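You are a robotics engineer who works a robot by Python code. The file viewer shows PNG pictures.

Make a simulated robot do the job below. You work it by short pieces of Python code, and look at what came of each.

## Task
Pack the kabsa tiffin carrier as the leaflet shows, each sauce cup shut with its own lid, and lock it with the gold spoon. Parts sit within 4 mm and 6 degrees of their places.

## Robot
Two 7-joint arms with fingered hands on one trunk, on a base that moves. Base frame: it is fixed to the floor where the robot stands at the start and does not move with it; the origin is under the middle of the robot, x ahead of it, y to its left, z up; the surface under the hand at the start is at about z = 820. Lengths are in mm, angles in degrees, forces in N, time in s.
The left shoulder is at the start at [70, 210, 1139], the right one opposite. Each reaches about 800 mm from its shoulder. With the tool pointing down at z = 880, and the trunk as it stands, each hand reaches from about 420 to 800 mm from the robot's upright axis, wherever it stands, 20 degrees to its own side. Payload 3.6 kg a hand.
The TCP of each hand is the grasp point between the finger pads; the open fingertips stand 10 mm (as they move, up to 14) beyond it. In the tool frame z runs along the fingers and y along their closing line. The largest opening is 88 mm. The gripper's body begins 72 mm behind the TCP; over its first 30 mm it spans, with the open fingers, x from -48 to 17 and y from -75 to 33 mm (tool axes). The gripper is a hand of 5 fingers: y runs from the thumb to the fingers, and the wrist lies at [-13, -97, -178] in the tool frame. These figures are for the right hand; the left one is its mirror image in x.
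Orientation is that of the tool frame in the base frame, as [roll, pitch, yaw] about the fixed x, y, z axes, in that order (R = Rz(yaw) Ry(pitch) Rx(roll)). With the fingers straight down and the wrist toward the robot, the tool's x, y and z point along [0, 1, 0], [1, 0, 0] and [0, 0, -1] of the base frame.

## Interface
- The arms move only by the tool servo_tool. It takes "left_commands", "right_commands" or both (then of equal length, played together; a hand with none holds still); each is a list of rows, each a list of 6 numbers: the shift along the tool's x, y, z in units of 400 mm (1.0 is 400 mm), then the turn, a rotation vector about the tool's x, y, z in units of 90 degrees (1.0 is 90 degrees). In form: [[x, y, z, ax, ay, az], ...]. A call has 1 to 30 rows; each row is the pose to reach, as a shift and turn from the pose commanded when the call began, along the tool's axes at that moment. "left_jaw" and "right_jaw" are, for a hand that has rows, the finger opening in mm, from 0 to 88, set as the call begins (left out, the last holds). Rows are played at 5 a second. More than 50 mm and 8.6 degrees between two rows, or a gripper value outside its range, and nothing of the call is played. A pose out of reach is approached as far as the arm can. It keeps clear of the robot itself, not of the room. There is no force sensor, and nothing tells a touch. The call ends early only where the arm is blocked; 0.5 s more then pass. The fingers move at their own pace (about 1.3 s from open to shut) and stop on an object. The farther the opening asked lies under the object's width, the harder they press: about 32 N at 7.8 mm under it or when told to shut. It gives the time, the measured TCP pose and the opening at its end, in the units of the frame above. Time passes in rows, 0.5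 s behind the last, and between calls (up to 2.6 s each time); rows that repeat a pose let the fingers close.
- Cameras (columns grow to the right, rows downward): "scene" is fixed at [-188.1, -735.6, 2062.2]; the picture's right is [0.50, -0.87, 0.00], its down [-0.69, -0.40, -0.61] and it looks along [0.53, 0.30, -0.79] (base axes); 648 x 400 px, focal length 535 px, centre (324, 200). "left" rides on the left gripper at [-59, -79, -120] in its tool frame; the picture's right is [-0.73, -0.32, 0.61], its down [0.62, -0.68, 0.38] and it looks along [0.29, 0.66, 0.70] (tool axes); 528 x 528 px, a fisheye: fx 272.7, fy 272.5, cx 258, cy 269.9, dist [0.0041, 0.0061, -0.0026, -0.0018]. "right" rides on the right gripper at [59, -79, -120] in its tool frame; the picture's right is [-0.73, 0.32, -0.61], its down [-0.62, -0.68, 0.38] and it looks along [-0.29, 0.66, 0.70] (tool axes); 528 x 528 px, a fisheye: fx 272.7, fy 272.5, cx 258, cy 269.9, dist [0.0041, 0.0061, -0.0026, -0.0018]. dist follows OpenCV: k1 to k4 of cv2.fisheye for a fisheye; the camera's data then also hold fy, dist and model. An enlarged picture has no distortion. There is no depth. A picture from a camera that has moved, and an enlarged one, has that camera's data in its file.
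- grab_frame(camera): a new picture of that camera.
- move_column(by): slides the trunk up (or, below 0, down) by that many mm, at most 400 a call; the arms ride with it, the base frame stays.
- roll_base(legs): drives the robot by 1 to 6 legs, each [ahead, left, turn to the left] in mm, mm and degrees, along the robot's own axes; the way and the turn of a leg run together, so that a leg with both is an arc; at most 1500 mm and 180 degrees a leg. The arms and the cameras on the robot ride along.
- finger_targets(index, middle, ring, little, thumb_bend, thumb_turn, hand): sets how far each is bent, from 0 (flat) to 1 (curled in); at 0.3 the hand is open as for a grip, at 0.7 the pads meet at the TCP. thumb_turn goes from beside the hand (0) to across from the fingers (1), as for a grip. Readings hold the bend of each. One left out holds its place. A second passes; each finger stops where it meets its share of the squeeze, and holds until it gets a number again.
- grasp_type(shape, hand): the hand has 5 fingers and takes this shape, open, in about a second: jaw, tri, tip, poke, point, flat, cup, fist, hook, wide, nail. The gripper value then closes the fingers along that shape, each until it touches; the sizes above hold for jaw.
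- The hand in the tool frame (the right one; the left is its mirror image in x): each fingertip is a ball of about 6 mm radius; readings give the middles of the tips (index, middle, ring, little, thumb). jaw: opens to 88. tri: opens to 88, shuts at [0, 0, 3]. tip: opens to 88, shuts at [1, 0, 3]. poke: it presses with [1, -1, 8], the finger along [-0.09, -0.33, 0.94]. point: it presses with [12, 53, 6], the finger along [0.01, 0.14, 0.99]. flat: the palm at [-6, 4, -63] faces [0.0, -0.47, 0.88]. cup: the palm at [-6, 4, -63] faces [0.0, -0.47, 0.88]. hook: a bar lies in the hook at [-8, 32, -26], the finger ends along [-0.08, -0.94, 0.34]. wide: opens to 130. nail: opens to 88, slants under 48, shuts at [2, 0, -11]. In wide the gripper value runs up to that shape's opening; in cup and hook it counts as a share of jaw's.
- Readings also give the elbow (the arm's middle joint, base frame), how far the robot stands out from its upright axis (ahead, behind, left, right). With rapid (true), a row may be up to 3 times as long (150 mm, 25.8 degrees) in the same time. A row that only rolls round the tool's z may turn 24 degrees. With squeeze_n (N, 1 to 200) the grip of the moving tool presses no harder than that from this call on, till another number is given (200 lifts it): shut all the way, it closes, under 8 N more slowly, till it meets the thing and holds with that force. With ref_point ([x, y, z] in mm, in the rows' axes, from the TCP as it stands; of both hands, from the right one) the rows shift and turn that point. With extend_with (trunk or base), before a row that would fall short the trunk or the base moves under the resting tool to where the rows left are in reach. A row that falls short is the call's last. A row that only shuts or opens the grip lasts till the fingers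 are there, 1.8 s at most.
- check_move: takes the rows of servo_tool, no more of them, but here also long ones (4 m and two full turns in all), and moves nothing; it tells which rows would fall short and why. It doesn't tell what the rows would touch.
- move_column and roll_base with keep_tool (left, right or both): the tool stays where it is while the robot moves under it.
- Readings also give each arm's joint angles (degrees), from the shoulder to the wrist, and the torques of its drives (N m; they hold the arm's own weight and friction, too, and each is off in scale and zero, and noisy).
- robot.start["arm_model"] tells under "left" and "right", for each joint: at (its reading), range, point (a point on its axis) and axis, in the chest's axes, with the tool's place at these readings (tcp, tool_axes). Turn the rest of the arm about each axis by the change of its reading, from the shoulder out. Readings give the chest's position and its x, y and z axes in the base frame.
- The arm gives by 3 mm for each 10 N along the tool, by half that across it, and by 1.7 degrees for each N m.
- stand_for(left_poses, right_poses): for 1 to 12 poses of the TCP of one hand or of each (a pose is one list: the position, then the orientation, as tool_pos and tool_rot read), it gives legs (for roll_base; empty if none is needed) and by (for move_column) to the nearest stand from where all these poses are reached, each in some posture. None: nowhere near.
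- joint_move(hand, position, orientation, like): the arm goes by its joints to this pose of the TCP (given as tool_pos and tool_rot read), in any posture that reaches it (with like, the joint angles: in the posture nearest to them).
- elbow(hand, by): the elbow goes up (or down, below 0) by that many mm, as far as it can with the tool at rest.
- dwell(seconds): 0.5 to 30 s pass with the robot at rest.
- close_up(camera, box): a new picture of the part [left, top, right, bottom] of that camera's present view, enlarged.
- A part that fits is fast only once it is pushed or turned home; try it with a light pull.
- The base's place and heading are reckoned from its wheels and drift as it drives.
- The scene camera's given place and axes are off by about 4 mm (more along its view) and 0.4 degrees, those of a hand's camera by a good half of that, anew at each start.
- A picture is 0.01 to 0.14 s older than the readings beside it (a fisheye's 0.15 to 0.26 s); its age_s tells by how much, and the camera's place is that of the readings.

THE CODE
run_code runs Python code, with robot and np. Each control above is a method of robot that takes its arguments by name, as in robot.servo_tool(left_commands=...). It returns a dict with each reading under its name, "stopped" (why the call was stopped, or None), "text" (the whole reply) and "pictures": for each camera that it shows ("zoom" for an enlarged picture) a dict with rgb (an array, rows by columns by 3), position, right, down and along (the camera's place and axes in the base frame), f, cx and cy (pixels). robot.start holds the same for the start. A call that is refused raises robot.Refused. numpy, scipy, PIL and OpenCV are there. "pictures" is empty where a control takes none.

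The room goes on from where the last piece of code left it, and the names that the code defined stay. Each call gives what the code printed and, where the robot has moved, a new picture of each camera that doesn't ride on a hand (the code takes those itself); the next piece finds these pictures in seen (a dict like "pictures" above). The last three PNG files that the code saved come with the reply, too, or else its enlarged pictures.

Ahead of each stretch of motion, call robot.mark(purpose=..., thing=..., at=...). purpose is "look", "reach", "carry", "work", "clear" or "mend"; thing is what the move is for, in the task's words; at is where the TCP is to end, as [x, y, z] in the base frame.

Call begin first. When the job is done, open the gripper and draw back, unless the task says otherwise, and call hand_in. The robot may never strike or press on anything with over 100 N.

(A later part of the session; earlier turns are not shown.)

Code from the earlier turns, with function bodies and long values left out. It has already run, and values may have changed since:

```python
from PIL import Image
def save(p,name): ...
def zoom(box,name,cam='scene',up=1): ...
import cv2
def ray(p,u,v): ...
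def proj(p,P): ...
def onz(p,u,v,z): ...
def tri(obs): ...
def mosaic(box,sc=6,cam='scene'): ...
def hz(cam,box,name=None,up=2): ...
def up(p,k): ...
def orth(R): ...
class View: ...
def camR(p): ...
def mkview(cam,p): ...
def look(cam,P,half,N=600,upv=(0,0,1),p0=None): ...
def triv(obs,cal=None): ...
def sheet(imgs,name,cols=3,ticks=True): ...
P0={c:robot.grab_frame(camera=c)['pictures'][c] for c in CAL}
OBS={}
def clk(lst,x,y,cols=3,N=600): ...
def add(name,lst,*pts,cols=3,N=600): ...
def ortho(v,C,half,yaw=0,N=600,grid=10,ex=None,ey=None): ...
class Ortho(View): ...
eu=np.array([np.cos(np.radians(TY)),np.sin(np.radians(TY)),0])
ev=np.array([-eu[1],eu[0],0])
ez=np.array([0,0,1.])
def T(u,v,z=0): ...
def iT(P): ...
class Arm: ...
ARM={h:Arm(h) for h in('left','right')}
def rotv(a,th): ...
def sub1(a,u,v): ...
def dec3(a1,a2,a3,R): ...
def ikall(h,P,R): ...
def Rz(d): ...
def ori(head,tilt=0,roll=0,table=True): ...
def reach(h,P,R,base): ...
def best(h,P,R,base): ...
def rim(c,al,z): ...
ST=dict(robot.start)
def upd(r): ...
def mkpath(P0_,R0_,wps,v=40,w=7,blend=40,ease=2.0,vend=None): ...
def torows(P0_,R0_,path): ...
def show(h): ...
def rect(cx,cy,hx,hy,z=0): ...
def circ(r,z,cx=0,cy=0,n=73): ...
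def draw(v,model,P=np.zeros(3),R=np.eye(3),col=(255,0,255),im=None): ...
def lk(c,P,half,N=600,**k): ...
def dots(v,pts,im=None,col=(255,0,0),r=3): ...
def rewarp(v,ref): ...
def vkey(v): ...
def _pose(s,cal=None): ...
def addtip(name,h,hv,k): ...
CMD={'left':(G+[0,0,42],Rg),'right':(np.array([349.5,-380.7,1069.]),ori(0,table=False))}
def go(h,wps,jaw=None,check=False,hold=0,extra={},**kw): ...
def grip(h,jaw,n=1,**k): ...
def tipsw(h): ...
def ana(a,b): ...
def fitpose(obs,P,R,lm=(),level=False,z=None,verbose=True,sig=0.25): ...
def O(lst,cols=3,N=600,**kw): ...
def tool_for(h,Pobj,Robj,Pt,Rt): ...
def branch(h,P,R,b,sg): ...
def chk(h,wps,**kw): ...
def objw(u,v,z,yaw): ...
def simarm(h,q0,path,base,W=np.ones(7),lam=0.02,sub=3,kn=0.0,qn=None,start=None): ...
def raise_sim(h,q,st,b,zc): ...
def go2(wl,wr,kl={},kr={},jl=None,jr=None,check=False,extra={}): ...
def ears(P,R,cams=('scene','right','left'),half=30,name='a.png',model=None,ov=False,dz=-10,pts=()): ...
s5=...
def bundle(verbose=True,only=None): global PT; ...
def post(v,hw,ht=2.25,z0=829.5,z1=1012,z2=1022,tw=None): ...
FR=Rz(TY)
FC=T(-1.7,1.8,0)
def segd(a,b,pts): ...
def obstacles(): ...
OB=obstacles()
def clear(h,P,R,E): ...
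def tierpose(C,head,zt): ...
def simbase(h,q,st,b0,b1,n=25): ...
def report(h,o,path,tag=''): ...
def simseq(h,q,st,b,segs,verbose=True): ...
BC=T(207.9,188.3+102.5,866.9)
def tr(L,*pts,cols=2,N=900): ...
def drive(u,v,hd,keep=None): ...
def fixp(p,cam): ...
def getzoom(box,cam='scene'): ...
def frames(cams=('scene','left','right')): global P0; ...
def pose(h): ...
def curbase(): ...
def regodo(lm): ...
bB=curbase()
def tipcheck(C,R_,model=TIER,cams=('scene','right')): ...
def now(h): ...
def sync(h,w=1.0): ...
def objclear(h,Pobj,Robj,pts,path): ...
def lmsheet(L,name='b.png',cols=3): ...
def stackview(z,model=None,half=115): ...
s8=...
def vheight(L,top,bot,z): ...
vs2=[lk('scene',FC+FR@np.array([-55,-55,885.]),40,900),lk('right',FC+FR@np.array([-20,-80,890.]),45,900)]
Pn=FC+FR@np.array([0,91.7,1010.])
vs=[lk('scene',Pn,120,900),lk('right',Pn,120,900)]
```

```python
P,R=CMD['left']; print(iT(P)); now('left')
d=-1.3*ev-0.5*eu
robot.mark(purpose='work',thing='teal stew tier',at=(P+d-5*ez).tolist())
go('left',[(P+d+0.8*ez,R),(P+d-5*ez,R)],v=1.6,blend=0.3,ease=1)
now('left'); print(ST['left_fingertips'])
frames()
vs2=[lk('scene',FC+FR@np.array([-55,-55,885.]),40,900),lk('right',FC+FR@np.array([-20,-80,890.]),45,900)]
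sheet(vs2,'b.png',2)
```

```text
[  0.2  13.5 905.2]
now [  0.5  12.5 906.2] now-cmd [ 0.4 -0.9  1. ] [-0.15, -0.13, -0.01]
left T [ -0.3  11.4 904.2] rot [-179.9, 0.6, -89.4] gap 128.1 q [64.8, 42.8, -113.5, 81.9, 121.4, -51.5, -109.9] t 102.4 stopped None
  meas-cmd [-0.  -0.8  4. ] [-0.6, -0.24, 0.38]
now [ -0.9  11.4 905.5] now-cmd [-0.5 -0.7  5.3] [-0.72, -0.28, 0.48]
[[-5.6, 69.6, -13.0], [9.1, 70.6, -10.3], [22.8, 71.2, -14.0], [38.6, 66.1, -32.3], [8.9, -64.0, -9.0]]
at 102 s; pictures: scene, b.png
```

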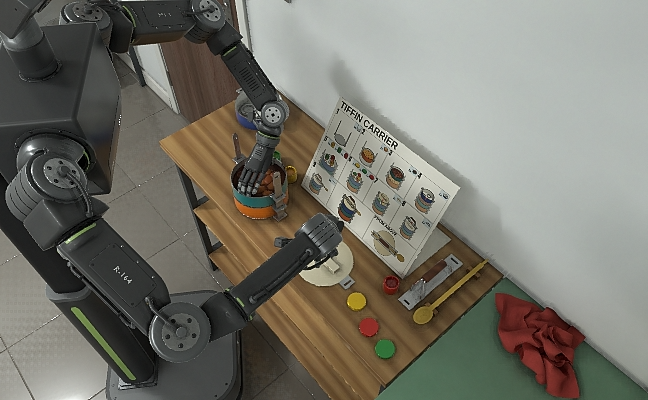

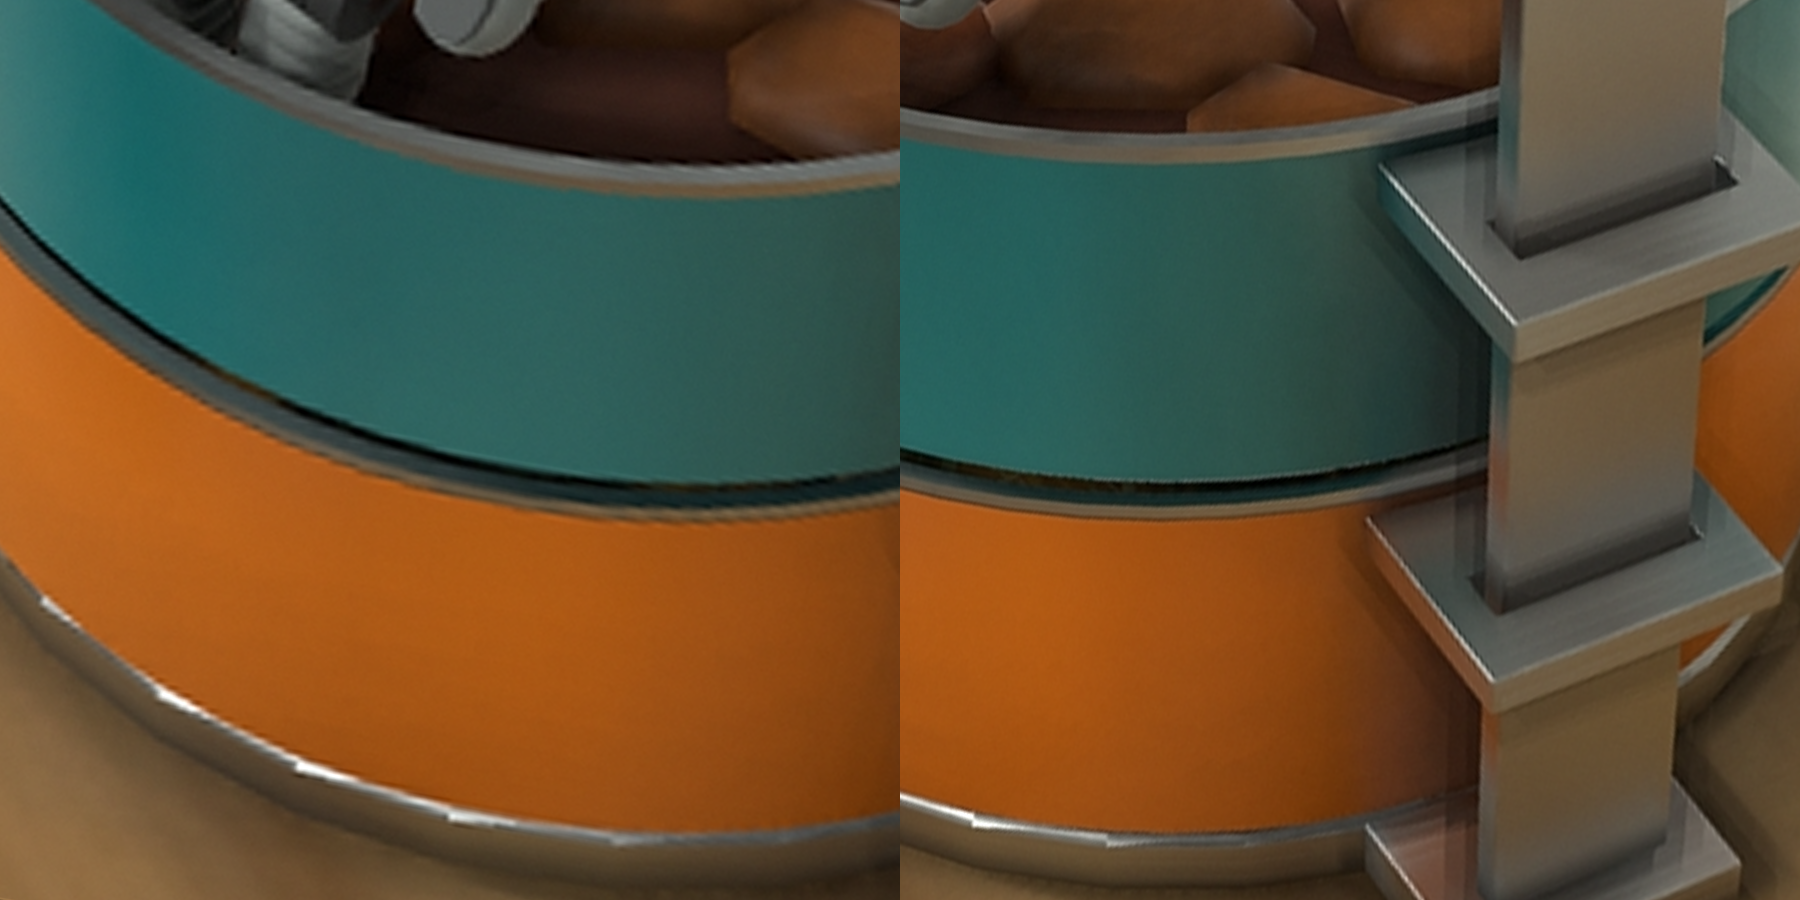

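```python
P,R=CMD['left']
robot.mark(purpose='work',thing='teal stew tier',at=(P+4.5*ez).tolist())
go('left',[(P+4.5*ez,R)],v=4,ease=1)
for k,v in list(globals().items()):
    if isinstance(v,np.ndarray) and v.shape==(3,) and v.dtype.kind=='f' and 800<v[2]<1100: print(k,iT(v))
print(list(PT.keys()))
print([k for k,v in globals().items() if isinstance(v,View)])
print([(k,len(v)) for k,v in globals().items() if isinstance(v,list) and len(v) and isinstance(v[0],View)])
print(type(OBS),len(OBS))
```

```text
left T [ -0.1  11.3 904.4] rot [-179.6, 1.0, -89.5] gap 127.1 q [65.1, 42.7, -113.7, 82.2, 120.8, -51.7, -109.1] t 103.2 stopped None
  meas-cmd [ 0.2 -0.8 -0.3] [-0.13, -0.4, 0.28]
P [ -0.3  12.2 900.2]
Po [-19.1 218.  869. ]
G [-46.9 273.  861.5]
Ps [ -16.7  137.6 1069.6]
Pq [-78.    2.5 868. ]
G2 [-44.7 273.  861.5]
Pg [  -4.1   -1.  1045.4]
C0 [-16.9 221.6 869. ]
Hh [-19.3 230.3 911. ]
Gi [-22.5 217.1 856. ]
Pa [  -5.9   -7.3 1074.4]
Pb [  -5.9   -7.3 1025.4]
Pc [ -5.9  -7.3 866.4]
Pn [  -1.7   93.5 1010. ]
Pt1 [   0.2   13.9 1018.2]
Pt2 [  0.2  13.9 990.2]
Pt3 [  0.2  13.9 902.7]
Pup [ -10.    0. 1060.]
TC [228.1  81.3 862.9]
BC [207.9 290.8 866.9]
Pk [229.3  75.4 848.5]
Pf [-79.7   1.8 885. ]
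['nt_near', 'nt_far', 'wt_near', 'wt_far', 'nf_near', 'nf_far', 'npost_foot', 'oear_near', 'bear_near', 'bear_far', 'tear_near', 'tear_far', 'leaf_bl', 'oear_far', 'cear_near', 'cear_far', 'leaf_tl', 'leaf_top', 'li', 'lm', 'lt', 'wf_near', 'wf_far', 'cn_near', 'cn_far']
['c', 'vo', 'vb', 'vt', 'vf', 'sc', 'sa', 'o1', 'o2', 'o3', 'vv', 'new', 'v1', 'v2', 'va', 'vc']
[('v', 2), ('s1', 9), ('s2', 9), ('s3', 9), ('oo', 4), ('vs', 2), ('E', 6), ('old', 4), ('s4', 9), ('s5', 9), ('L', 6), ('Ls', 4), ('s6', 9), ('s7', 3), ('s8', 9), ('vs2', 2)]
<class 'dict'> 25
at 103 s; pictures: scene
```

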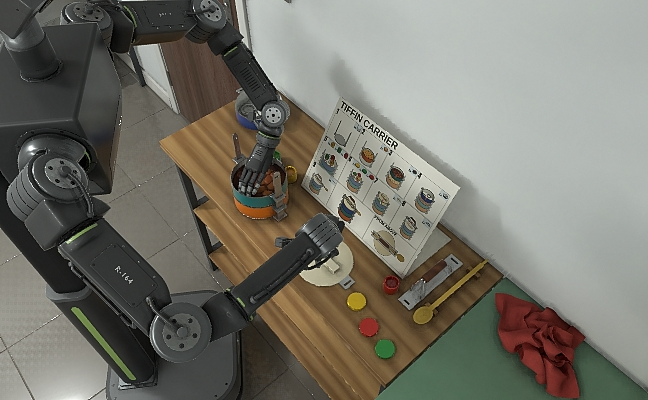

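```python
allv=[]
for k,v in list(globals().items()):
    if isinstance(v,View): allv.append((k,v))
    elif isinstance(v,list) and len(v) and isinstance(v[0],View):
        for i,x in enumerate(v):
            if isinstance(x,View): allv.append((f'{k}{i}',x))
print(len(allv))
th=[]
for k,v in allv:
    im=cv2.resize(v.img,(200,200)); cv2.putText(im,k,(3,15),0,0.5,(255,255,0),1); th.append(im)
sheet(th,'a.png',10)
for k in PT: print(k,iT(PT[k]))
```

```text
110
nt_near [  -5.6   93.5 1022. ]
nt_far [   2.4   93.6 1021.9]
wt_near [  -8.5  -89.7 1022. ]
wt_far [   5.1  -89.6 1021.9]
nf_near [-18.6 100.6 829.4]
nf_far [ 14.8 100.4 829.5]
npost_foot [ -9.3  91.4 829.6]
oear_near [  6.8 166.1 868.5]
bear_near [191.2 188.2 866.8]
bear_far [224.7 188.4 867. ]
tear_near [211.2 183.8 862.9]
tear_far [245.  183.9 862.9]
leaf_bl [117.7 -46.9 833.9]
oear_far [ 40.5 163.8 868.6]
cear_near [ -18.7 -380.5  827. ]
cear_far [  14.8 -380.5  827. ]
leaf_tl [ 248.8  -46.4 1060.1]
leaf_top [ 264.1  -37.4 1086.4]
li [-26.8 264.4 901.7]
lm [-25.5 278.6 901.9]
lt [-64.2 272.3 901.9]
wf_near [-18.3 -98.1 829.5]
wf_far [ 14.9 -98.4 829.5]
cn_near [ -18.5 -175.5  827. ]
cn_far [  15.1 -175.4  827. ]
at 103 s; pictures: none, as the robot has not moved
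```

View a.png

```text
The path a.png is not an absolute path, it should start with `/`. Maybe you meant /a.png?
```

```python
sheet([cv2.resize(t,(160,160)) for t in th],'a.png',11)
import os; print(os.getcwd())
```

```text
/workdir/runs/start0
at 103 s; pictures: a.png
```

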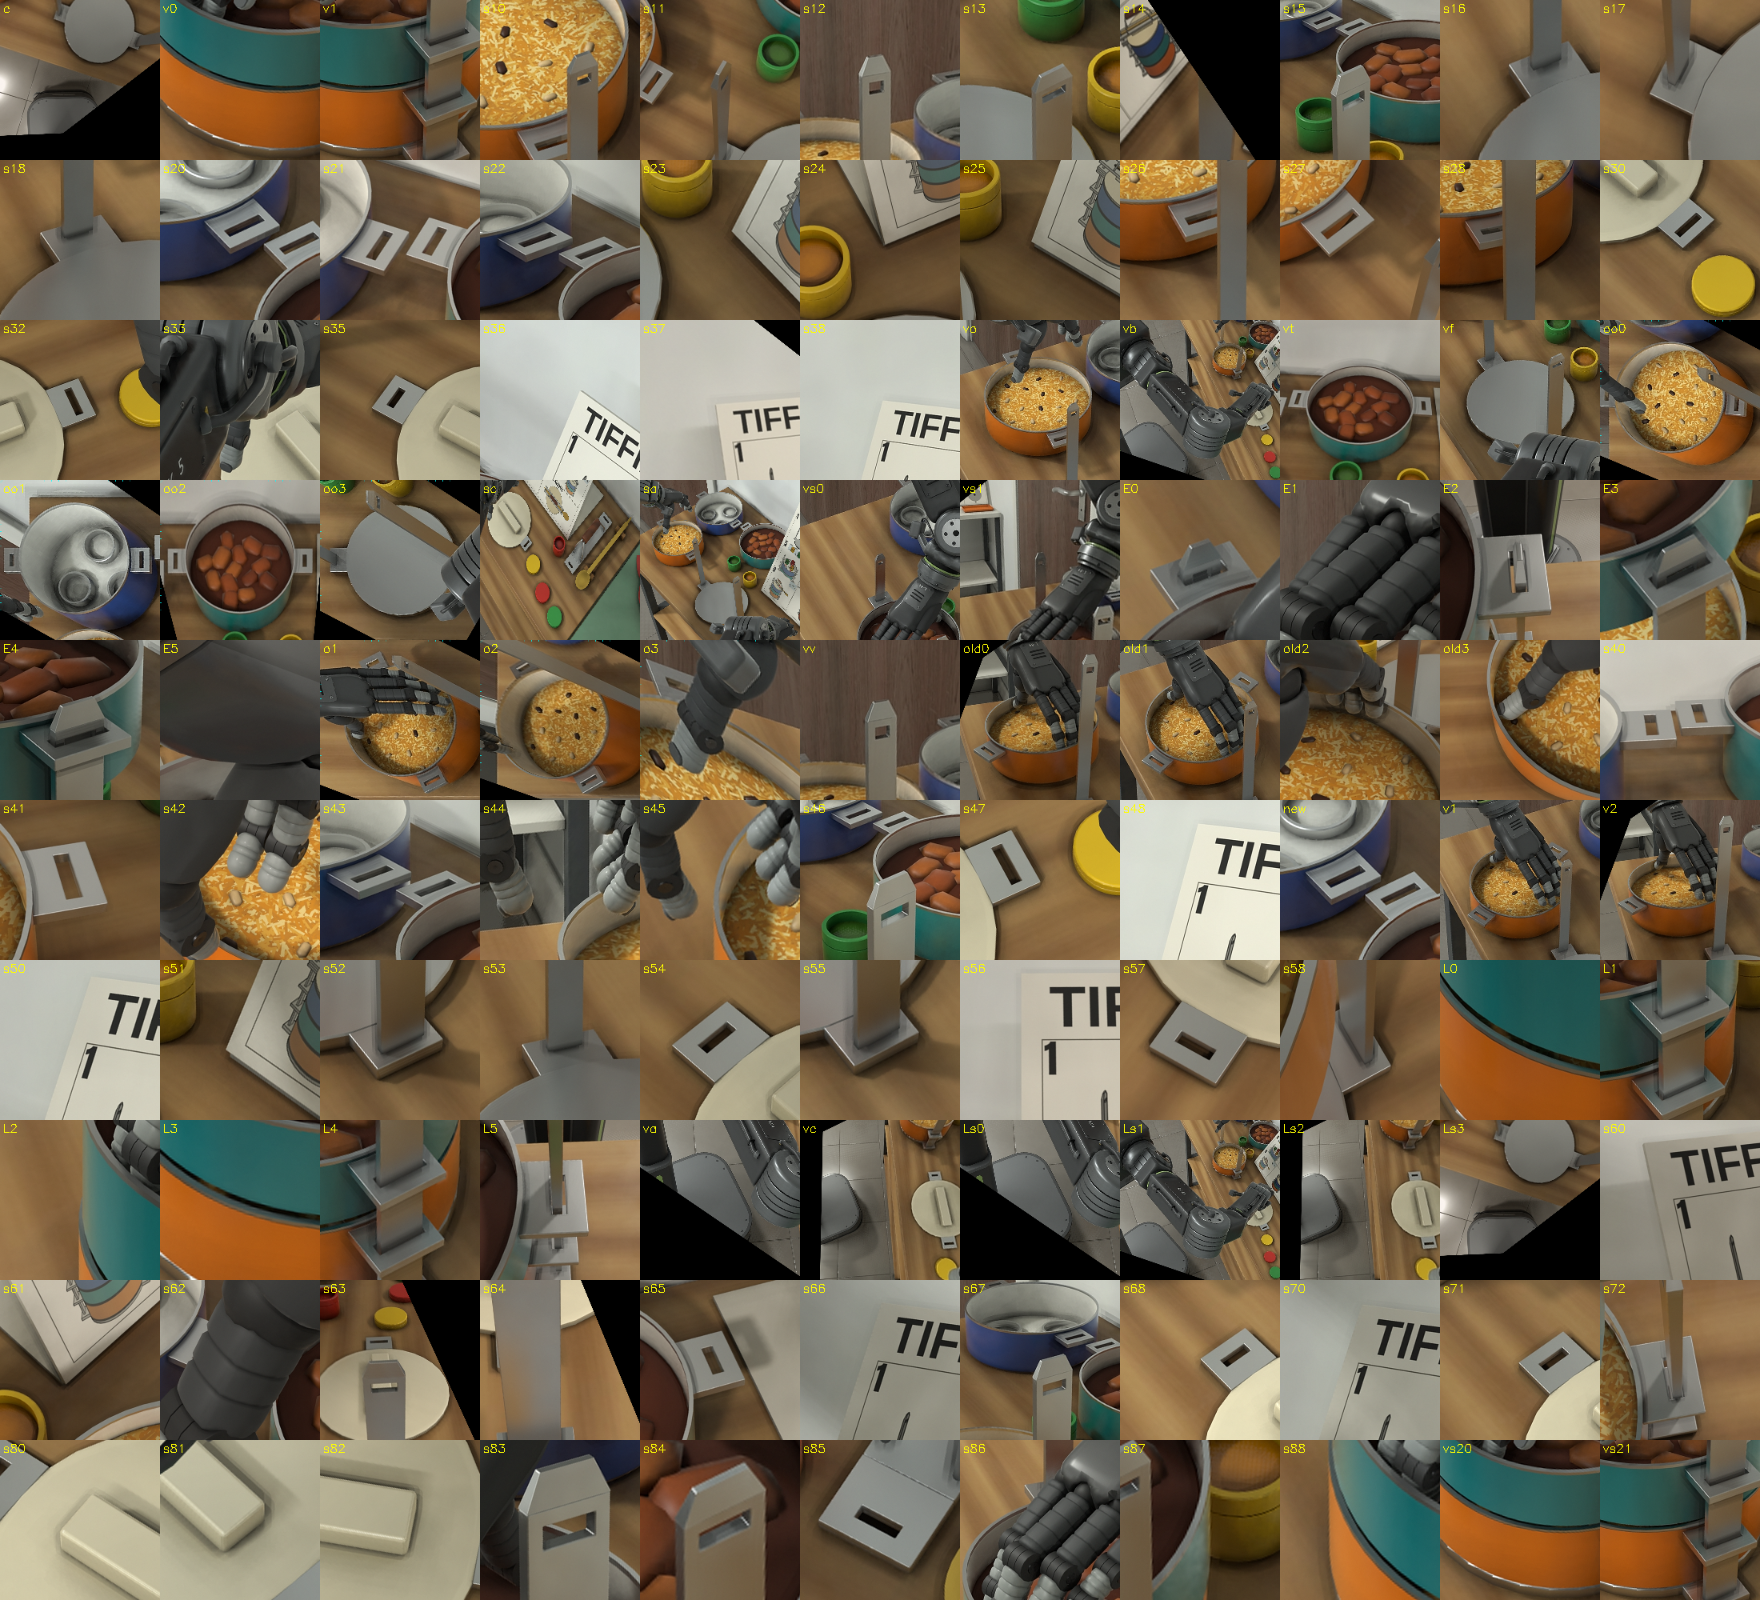

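```python
frames()
L=[lk(c,FC+FR@np.array([-5,-97,z]),28,600) for c in ('scene','right') for z in (829.5,876,923)]
sheet(L,'a.png',3)
```

```text
at 103 s; pictures: a.png
```

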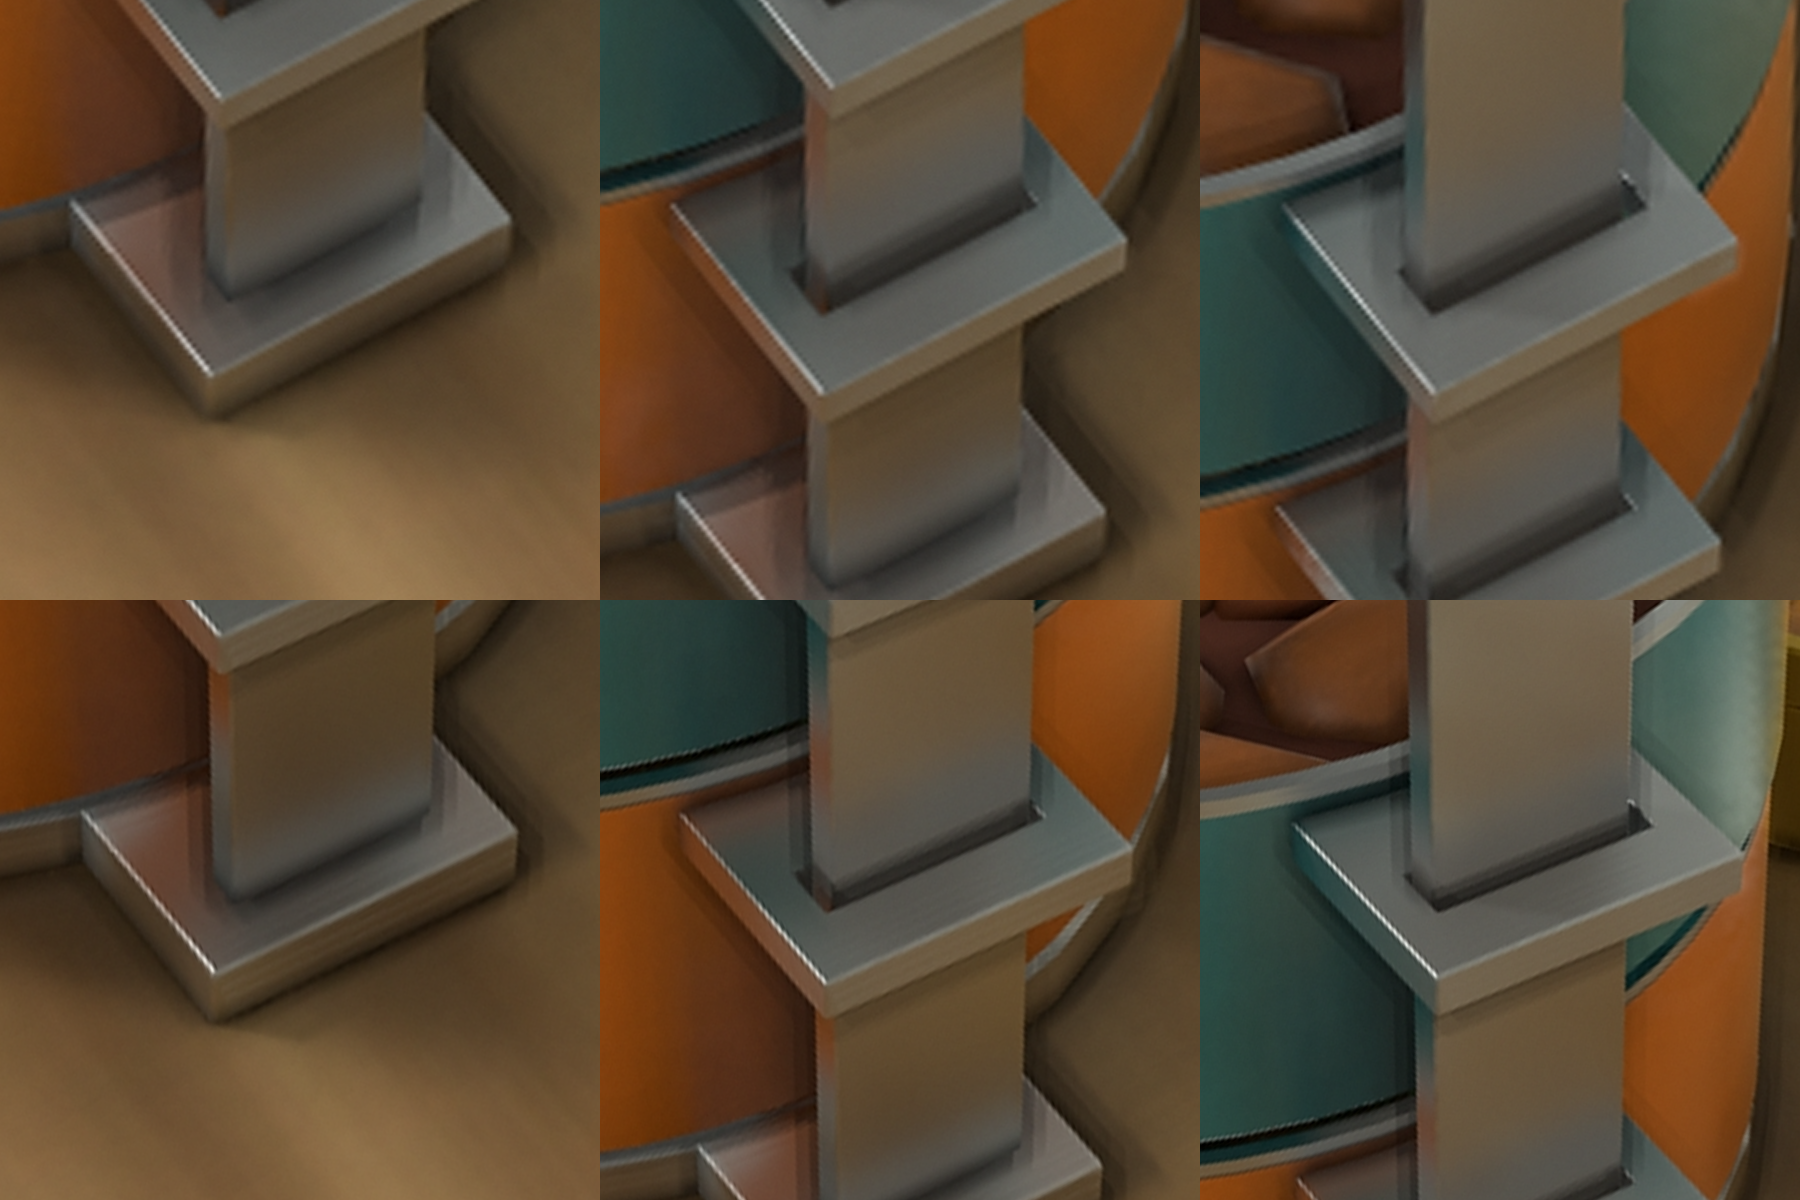

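```python
def onpl(vw,x,y,n,d):
    o,r=vw.ray(x,y); t=(d-n@o)/(n@r); return o+t*r
pts={'frame':[((211,376),(510,222)),((216,975),(517,833))],'orange':[((822,396),(1126,240)),((828,984),(1131,851))],'teal':[((1435,394),(1736,240)),((1438,978),(1740,852))]}
for k,(a,b) in pts.items():
    for j in range(2):
        X,e=triv([clk(L,*a[j]),clk(L,*b[j])]); print(k,j,iT(X),e)
    for c,pp in (('scene',a),('right',b)):
        print('   ',c,[iT(onpl(*clk(L,*p),ev,ev@FC-(102.5 if k!='frame' else 100.1))).tolist() for p in pp])
```

```text
frame 0 [-16.1 -94.9 824.2] [0.27, 0.27]
frame 1 [ 15.2 -98.1 828.8] [0.38, 0.38]
    scene [[-18.531031032562723, -98.30000000000003, 829.9344744853197], [14.686676547953097, -98.29999999999995, 829.5412631256863]]
    right [[-17.778881320643116, -98.29999999999997, 828.6997918121702], [15.582701330592124, -98.29999999999997, 828.6437551030367]]
orange 0 [ -18.4 -100.7  875.8] [0.4, 0.4]
orange 1 [  15.1 -100.9  875.9] [0.28, 0.28]
    scene [[-18.850103623290035, -100.6999999999999, 876.1038483564305], [14.912134404715262, -100.69999999999996, 875.9220825999957]]
    right [[-17.92204118460533, -100.69999999999992, 875.6722503620492], [15.604517933425644, -100.69999999999995, 875.4299222580648]]
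teal 0 [ -17.3 -101.   922.5] [0.25, 0.25]
teal 1 [  15.6 -101.8  923.8] [0.24, 0.24]
    scene [[-17.418597345750047, -100.69999999999995, 922.1827128230859], [16.044810790434607, -100.69999999999992, 922.2760960081011]]
    right [[-16.834626558147, -100.69999999999995, 922.0876934636847], [16.68556457378767, -100.69999999999989, 922.458638726142]]
at 103 s; pictures: none, as the robot has not moved
```

```python
P,R=CMD['left']
robot.mark(purpose='clear',thing='teal stew tier',at=(P+3.5*ez).tolist())
go('left',[(P+3.5*ez,R)],jaw=112,v=2,ease=1,hold=1)
print(ST['left_fingertips'])
frames()
L=[lk(c,FC+FR@np.array([-5,-97,z]),28,600) for c in ('scene','right') for z in (923,)]+[lk('left',FC+FR@np.array([0,92,915.]),35,600),lk('scene',FC+FR@np.array([-55,-55,885.]),30,600),lk('right',FC+FR@np.array([-20,-80,890.]),35,600),lk('scene',FC+FR@np.array([-5,97,923.]),28,600)]
sheet(L,'a.png',3)
```

```text
left T [ -1.1  10.6 908.6] rot [-179.7, 1.1, -89.6] gap 114.2 q [65.5, 43.0, -113.8, 83.0, 120.5, -51.9, -108.5] t 104.8 stopped None
  meas-cmd [-0.8 -1.6  0.4] [-0.06, -0.27, 0.18]
[[-4.9, 63.5, -6.1], [10.1, 62.7, -4.3], [23.2, 62.9, -8.7], [37.2, 58.6, -24.8], [0.5, -64.1, -6.0]]
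at 105 s; pictures: scene, a.png
```

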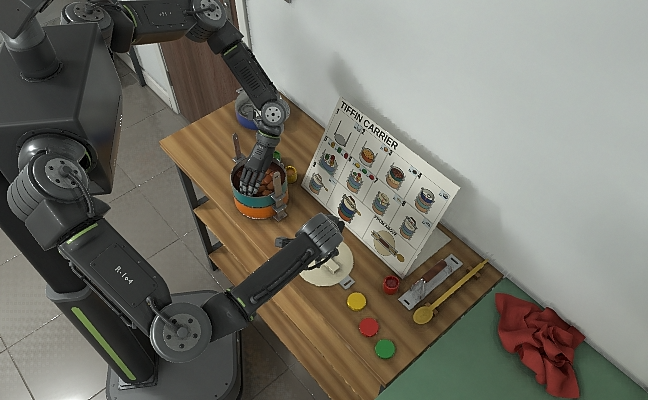

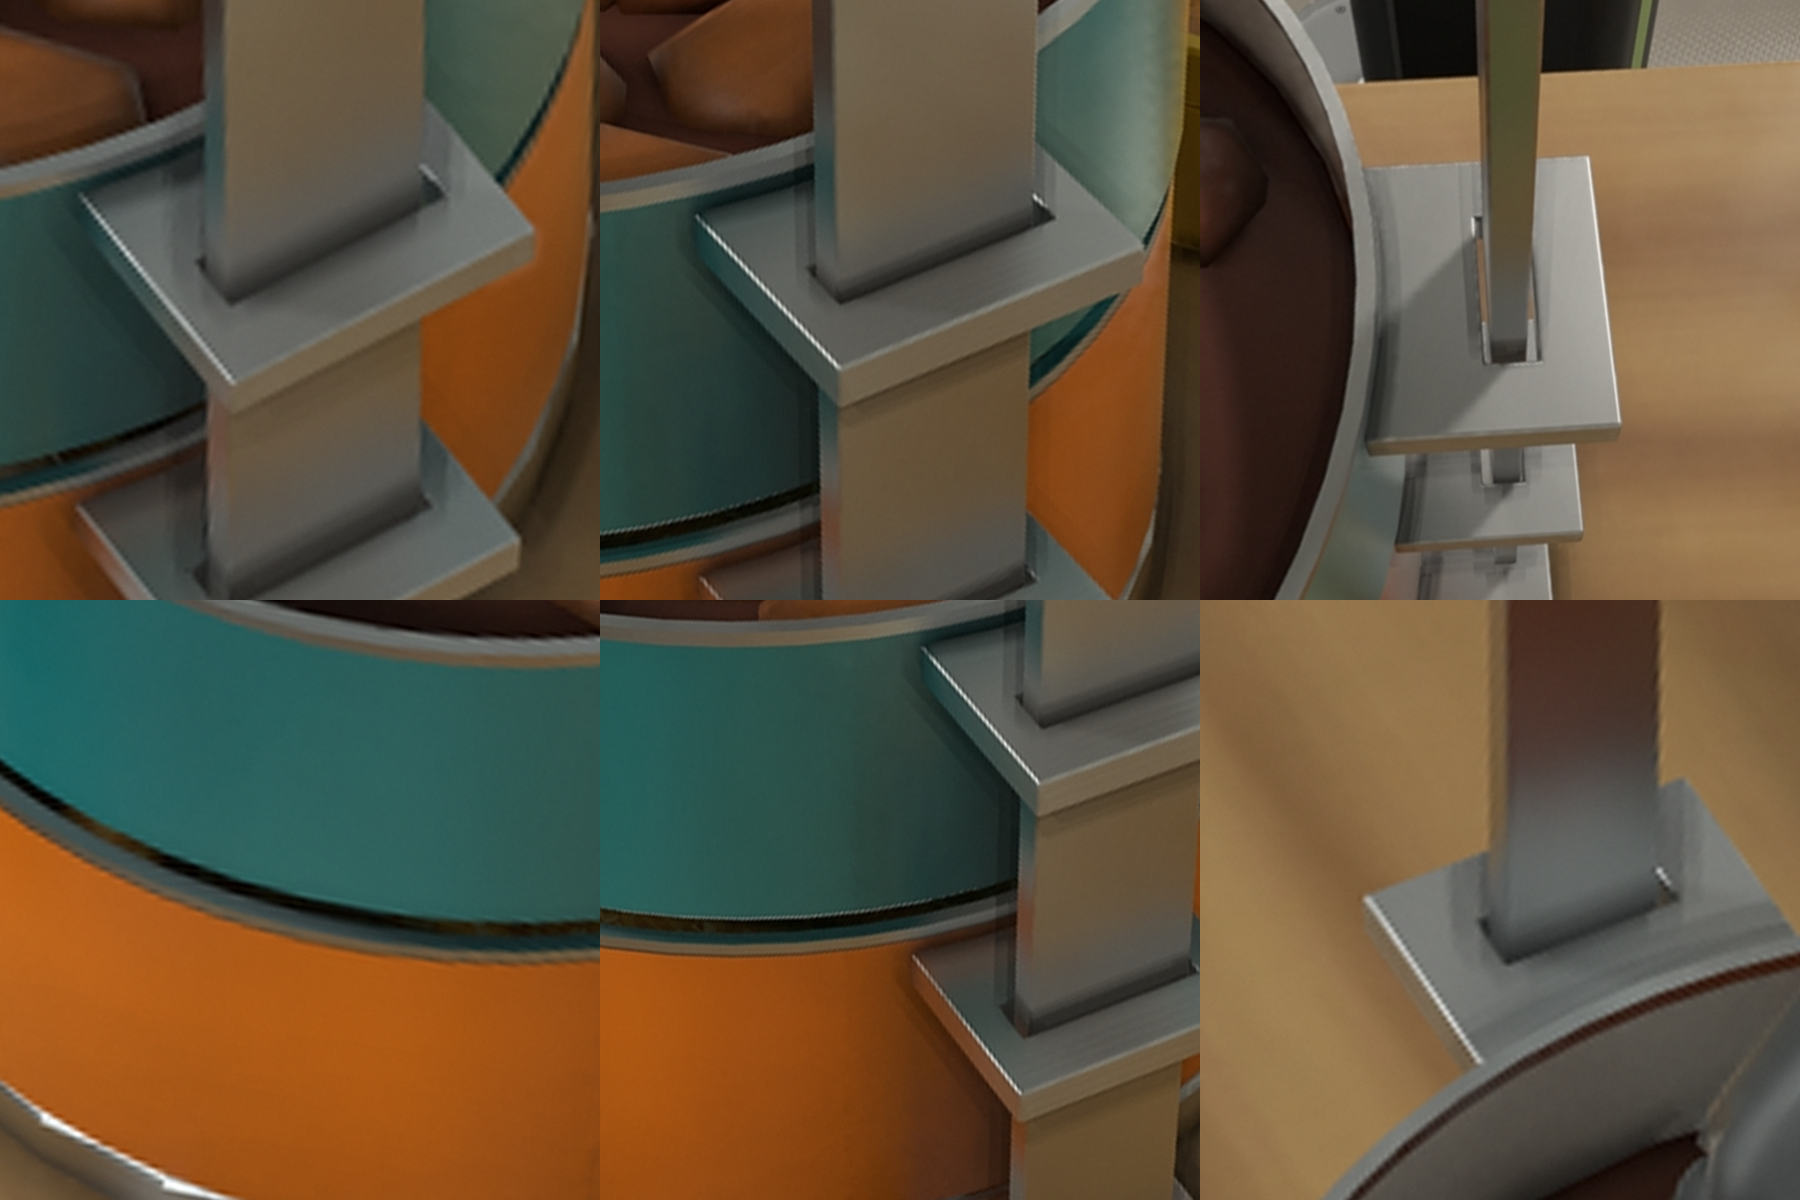

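```python
print('wide',[iT(onpl(*clk(L,*p),ev,ev@FC-102.5)).round(1).tolist() for p in [(233,385),(535,230),(839,367),(1142,243)]])
print('narrow',[iT(onpl(*clk(L,*p),ev,ev@FC+102.5)).round(1).tolist() for p in [(1366,899),(1683,778)]])
for a,b in (((1366,899),(1588,157)),((1683,778),(1620,425))):
    X,e=triv([clk(L,*a),clk(L,*b)]); print(iT(X),e)
obs=O(L,wn=[(233,385),(839,367)],wf=[(535,230),(1142,243)],nn=[(1366,899),(1588,157)],nf=[(1683,778),(1620,425)])
r=fitpose(obs,FC+[0,0,924],FR)
```

```text
wide [[-17.6, -100.7, 923.7], [15.9, -100.7, 923.9], [-16.7, -100.7, 923.4], [16.9, -100.7, 923.5]]
narrow [[-17.9, 104.3, 923.4], [15.4, 104.3, 923.7]]
[-17.  105.5 921.4] [0.4, 0.4]
[ 16.6 105.6 921.5] [0.55, 0.55]
pose [ -0.1   3.4 921.4] roll,pitch,yaw [0.09, -0.06, 0.19] sd [0.5, 0.45, 0.79, 0.2, 0.46, 0.08] 
 res [-0.0, 0.0, -0.0, 0.0, 0.1, -0.1, -0.0, 0.0, -0.1, 0.0, -0.0, -0.1, 0.2, 0.0, 0.1, 0.0] [('left', [0.2, -0.71, -0.34, 0.02, 0.01, -0.02]), ('right', [-0.54, 0.14, -0.12, -0.01, -0.06, -0.03])]
at 105 s; pictures: none, as the robot has not moved
```

```python
def unwrap(vw,C,R,a0,a1,z0,z1,s=12):
    A=np.radians(np.linspace(a0,a1,int(R*np.radians(abs(a1-a0))*s/2))); Z=np.arange(z1,z0,-1/s)
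    AA,ZZ=np.meshgrid(A,Z); P=C+(R*np.cos(AA))[...,None]*eu+(R*np.sin(AA))[...,None]*ev+ZZ[...,None]*ez
    uv=vw.proj(P).astype('float32'); im=cv2.remap(vw.img,uv[...,0],uv[...,1],cv2.INTER_CUBIC)
    for z in range(int(np.ceil(z0/5)*5),int(z1),5):
        y=int(round((z1-z)*s)); cv2.line(im,(0,y),(14,y),(255,255,0),1); cv2.putText(im,str(z),(16,y+4),0,0.4,(255,255,0),1)
    return im
Pm=FC+FR@np.array([-50,-60,878.])
v1=lk('scene',Pm,70,1100); v2=lk('right',Pm,70,1100)
sheet([unwrap(v1,FC,78,195,255,820,935,10),unwrap(v2,FC,78,195,255,820,935,10)],'a.png',2)
```

```text
at 105 s; pictures: a.png
```

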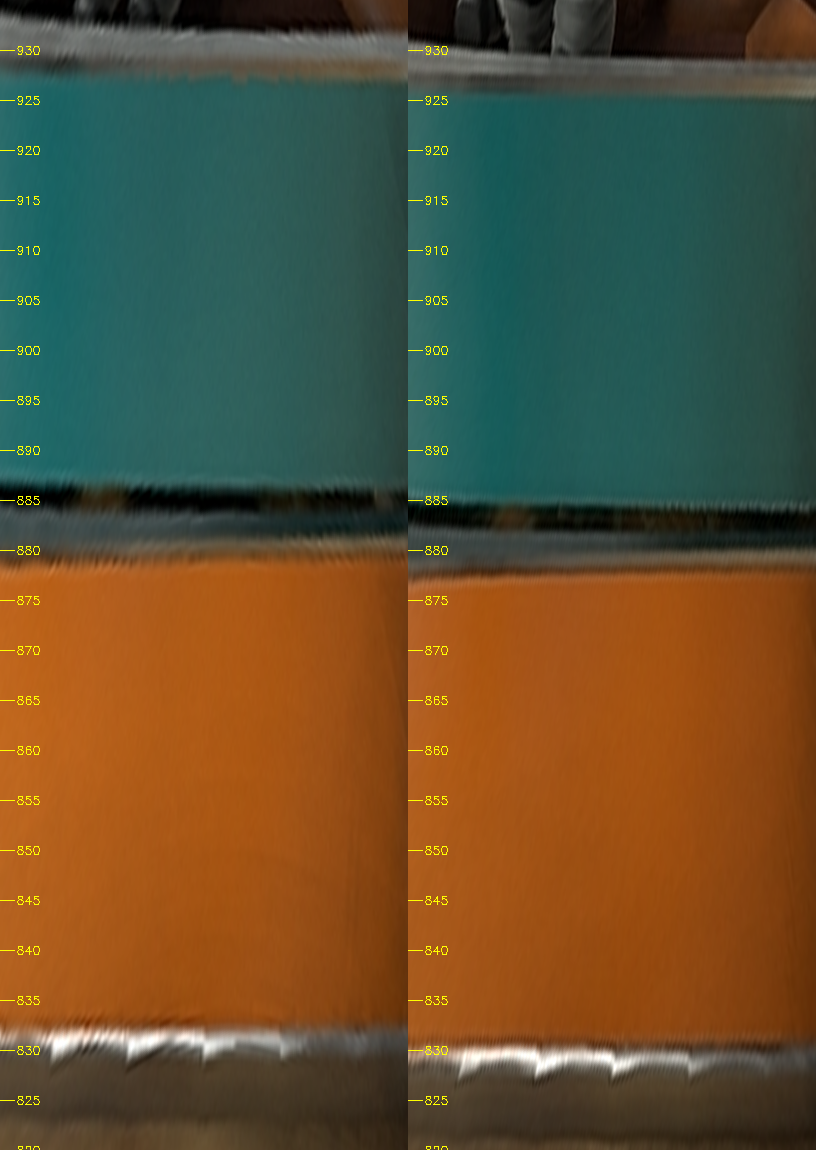

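```python
def LP(v,z): return T(111+0.581*(z-823),v,z)
vh=lk('scene',T(168,-508,840),130,900)
vl=lk('scene',LP(-247,950),240,1800)
sheet([vh],'a.png',1); sheet([vl],'b.png',1)
```

```text
at 105 s; pictures: a.png, b.png
```

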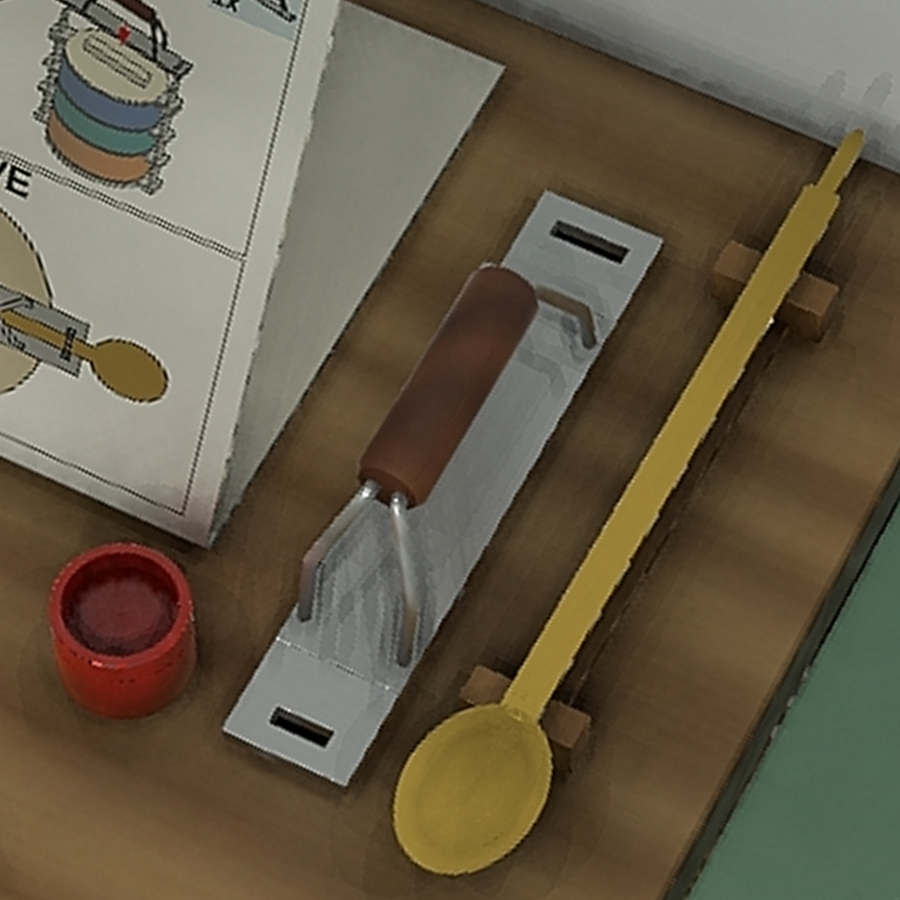

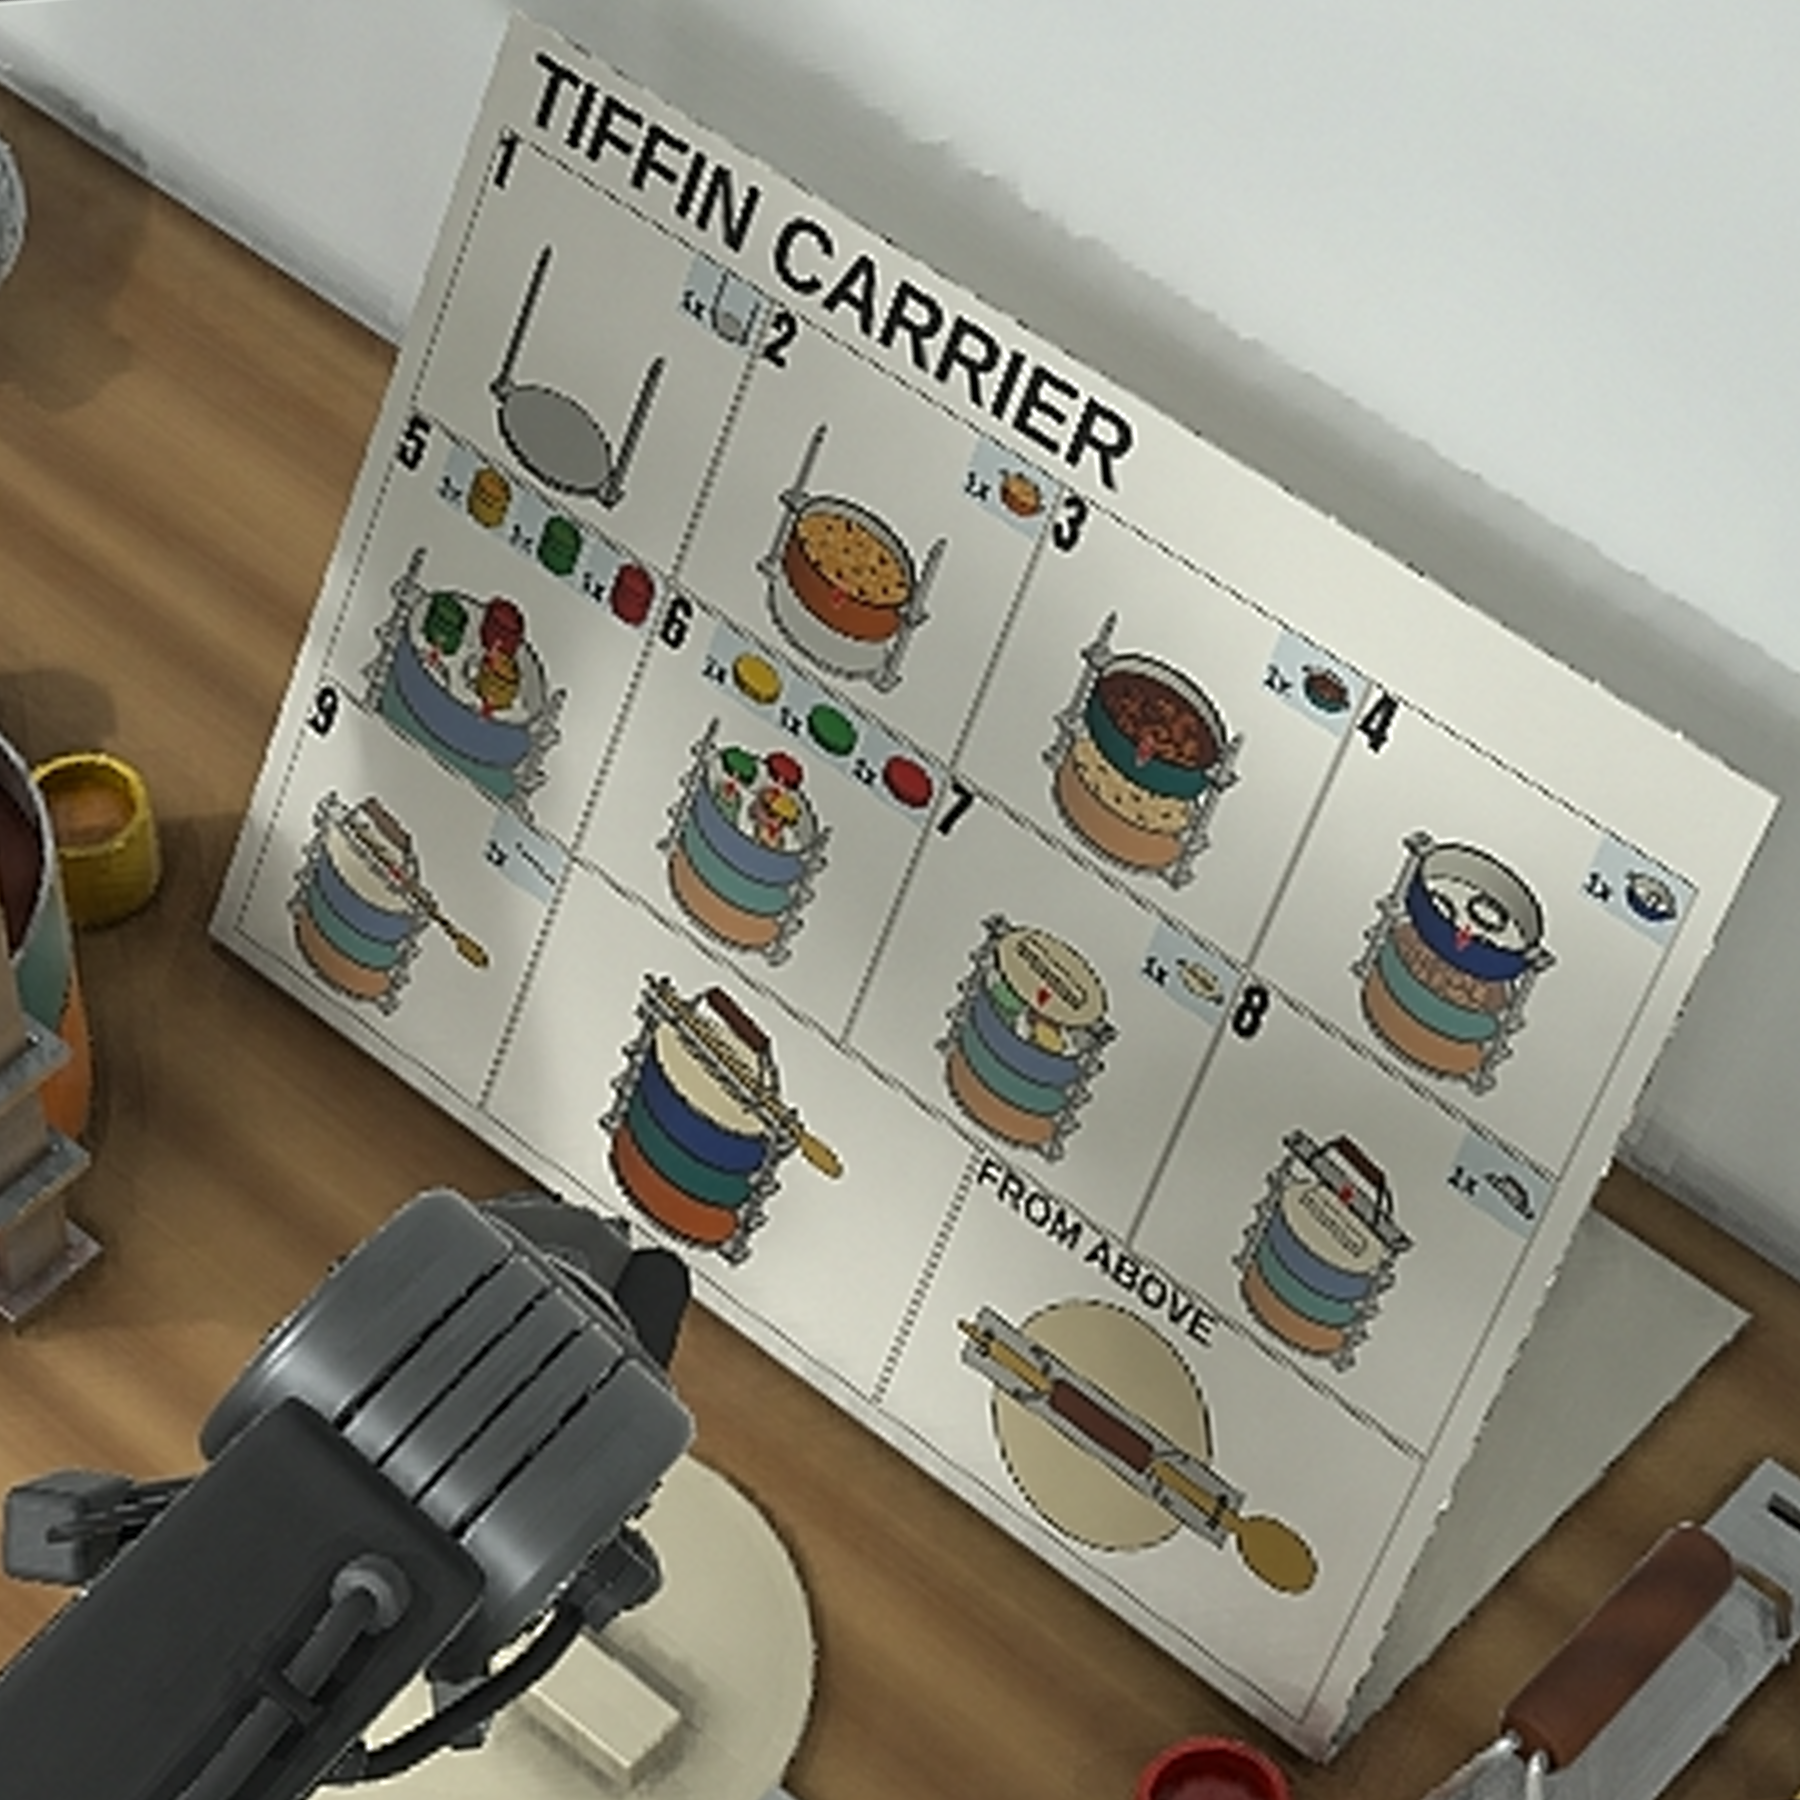

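```python
print(bB, curbase())
for h in ('left','right'): print([j['range'] for j in robot.start['arm_model'][h]['joints']] if 'joints' in robot.start['arm_model'][h] else robot.start['arm_model'][h].keys())
```

```text
(-413.6707800291125, 60.545469773444324, -33.60537794504347, 1394.7) (-412.6272064025249, 60.576358054241595, -33.60537794504347, 1398.5)
dict_keys(['at', 'range', 'point', 'axis', 'slides', 'tcp', 'tool_axes'])
dict_keys(['at', 'range', 'point', 'axis', 'slides', 'tcp', 'tool_axes'])
at 105 s; pictures: none, as the robot has not moved
```

```python
b=curbase(); q=np.array(ST['left_joint angles']); st=CMD['left']; print(ARM['left'].rng.tolist(), list(OB.keys()))
def pk(C,head,z,off=-6,tilt=0):
    R=ori(head,tilt); P=C+off*ori(head)[:,0]; P=P.copy(); P[2]=z; return P,R
for hd in (-90,-75,-60,-45,-20,0,20):
    print(hd)
    Pk,Rk=pk(BC,hd,852.5); Pp,_=pk(FC,hd,952)
    up=(st[0]+[0,0,75],st[1])
    mid=(T(110,130,1030),ori(-125 if hd<-50 else -100))
    segs=[('go',[up,mid,(Pk+[0,0,90],Rk),(Pk,Rk)]),('carry',[(Pk+[0,0,110],Rk),(T(110,150,1070),Rk),(Pp+[0,0,115],Rk),(Pp,Rk)])]
    simseq('left',q,st,b,segs)
```

```text
[[-66.0, 170.0], [-23.0, 147.0], [-147.0, 147.0], [2.0, 144.0], [-164.0, 164.0], [-81.0, 81.0], [-172.0, 172.0]] ['post', 'leaf', 'wall']
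-90
   go e9 m0(j5) dq20 c(42, ('cam', 'post'))
   carry e0 m9(j4) dq21 c(22, ('flange', 'post')) [ 28.  63. -70. 116.  49. -33.  -1.]
-75
   go e0 m0(j5) dq10 c(42, ('cam', 'post'))
   carry e0 m0(j5) dq11 c(22, ('flange', 'post')) [ 34.  62. -81. 118.  24. -35.  35.]
-60
   go e0 m0(j5) dq13 c(42, ('cam', 'post'))
   carry e0 m0(j5) dq15 c(25, ('flange', 'post')) [ 29.  60. -77. 120.  11. -46.  56.]
-45
   go e0 m0(j5) dq16 c(42, ('cam', 'post'))
   carry e0 m0(j5) dq29 c(33, ('flange', 'post')) [ 42.  57. -94. 122.   3. -58.  82.]
-20
   go e0 m18(j3) dq36 c(42, ('cam', 'post'))
   carry e0 m0(j6) dq33 c(48, ('palm', 'post')) [  76.   39. -135.  121.   11.  -76.  131.]
0
   go e0 m25(j3) dq26 c(42, ('cam', 'post'))
   carry e0 m0(j3) dq22 c(52, ('palm', 'post')) [  86.   21. -147.  118.   31.  -78.  159.]
20
   go e0 m25(j6) dq24 c(42, ('cam', 'post'))
   carry e3 m0(j7) dq20 c(49, ('palm', 'post')) [  87.   16. -146.  114.   49.  -78.  172.]
at 105 s; pictures: none, as the robot has not moved
```

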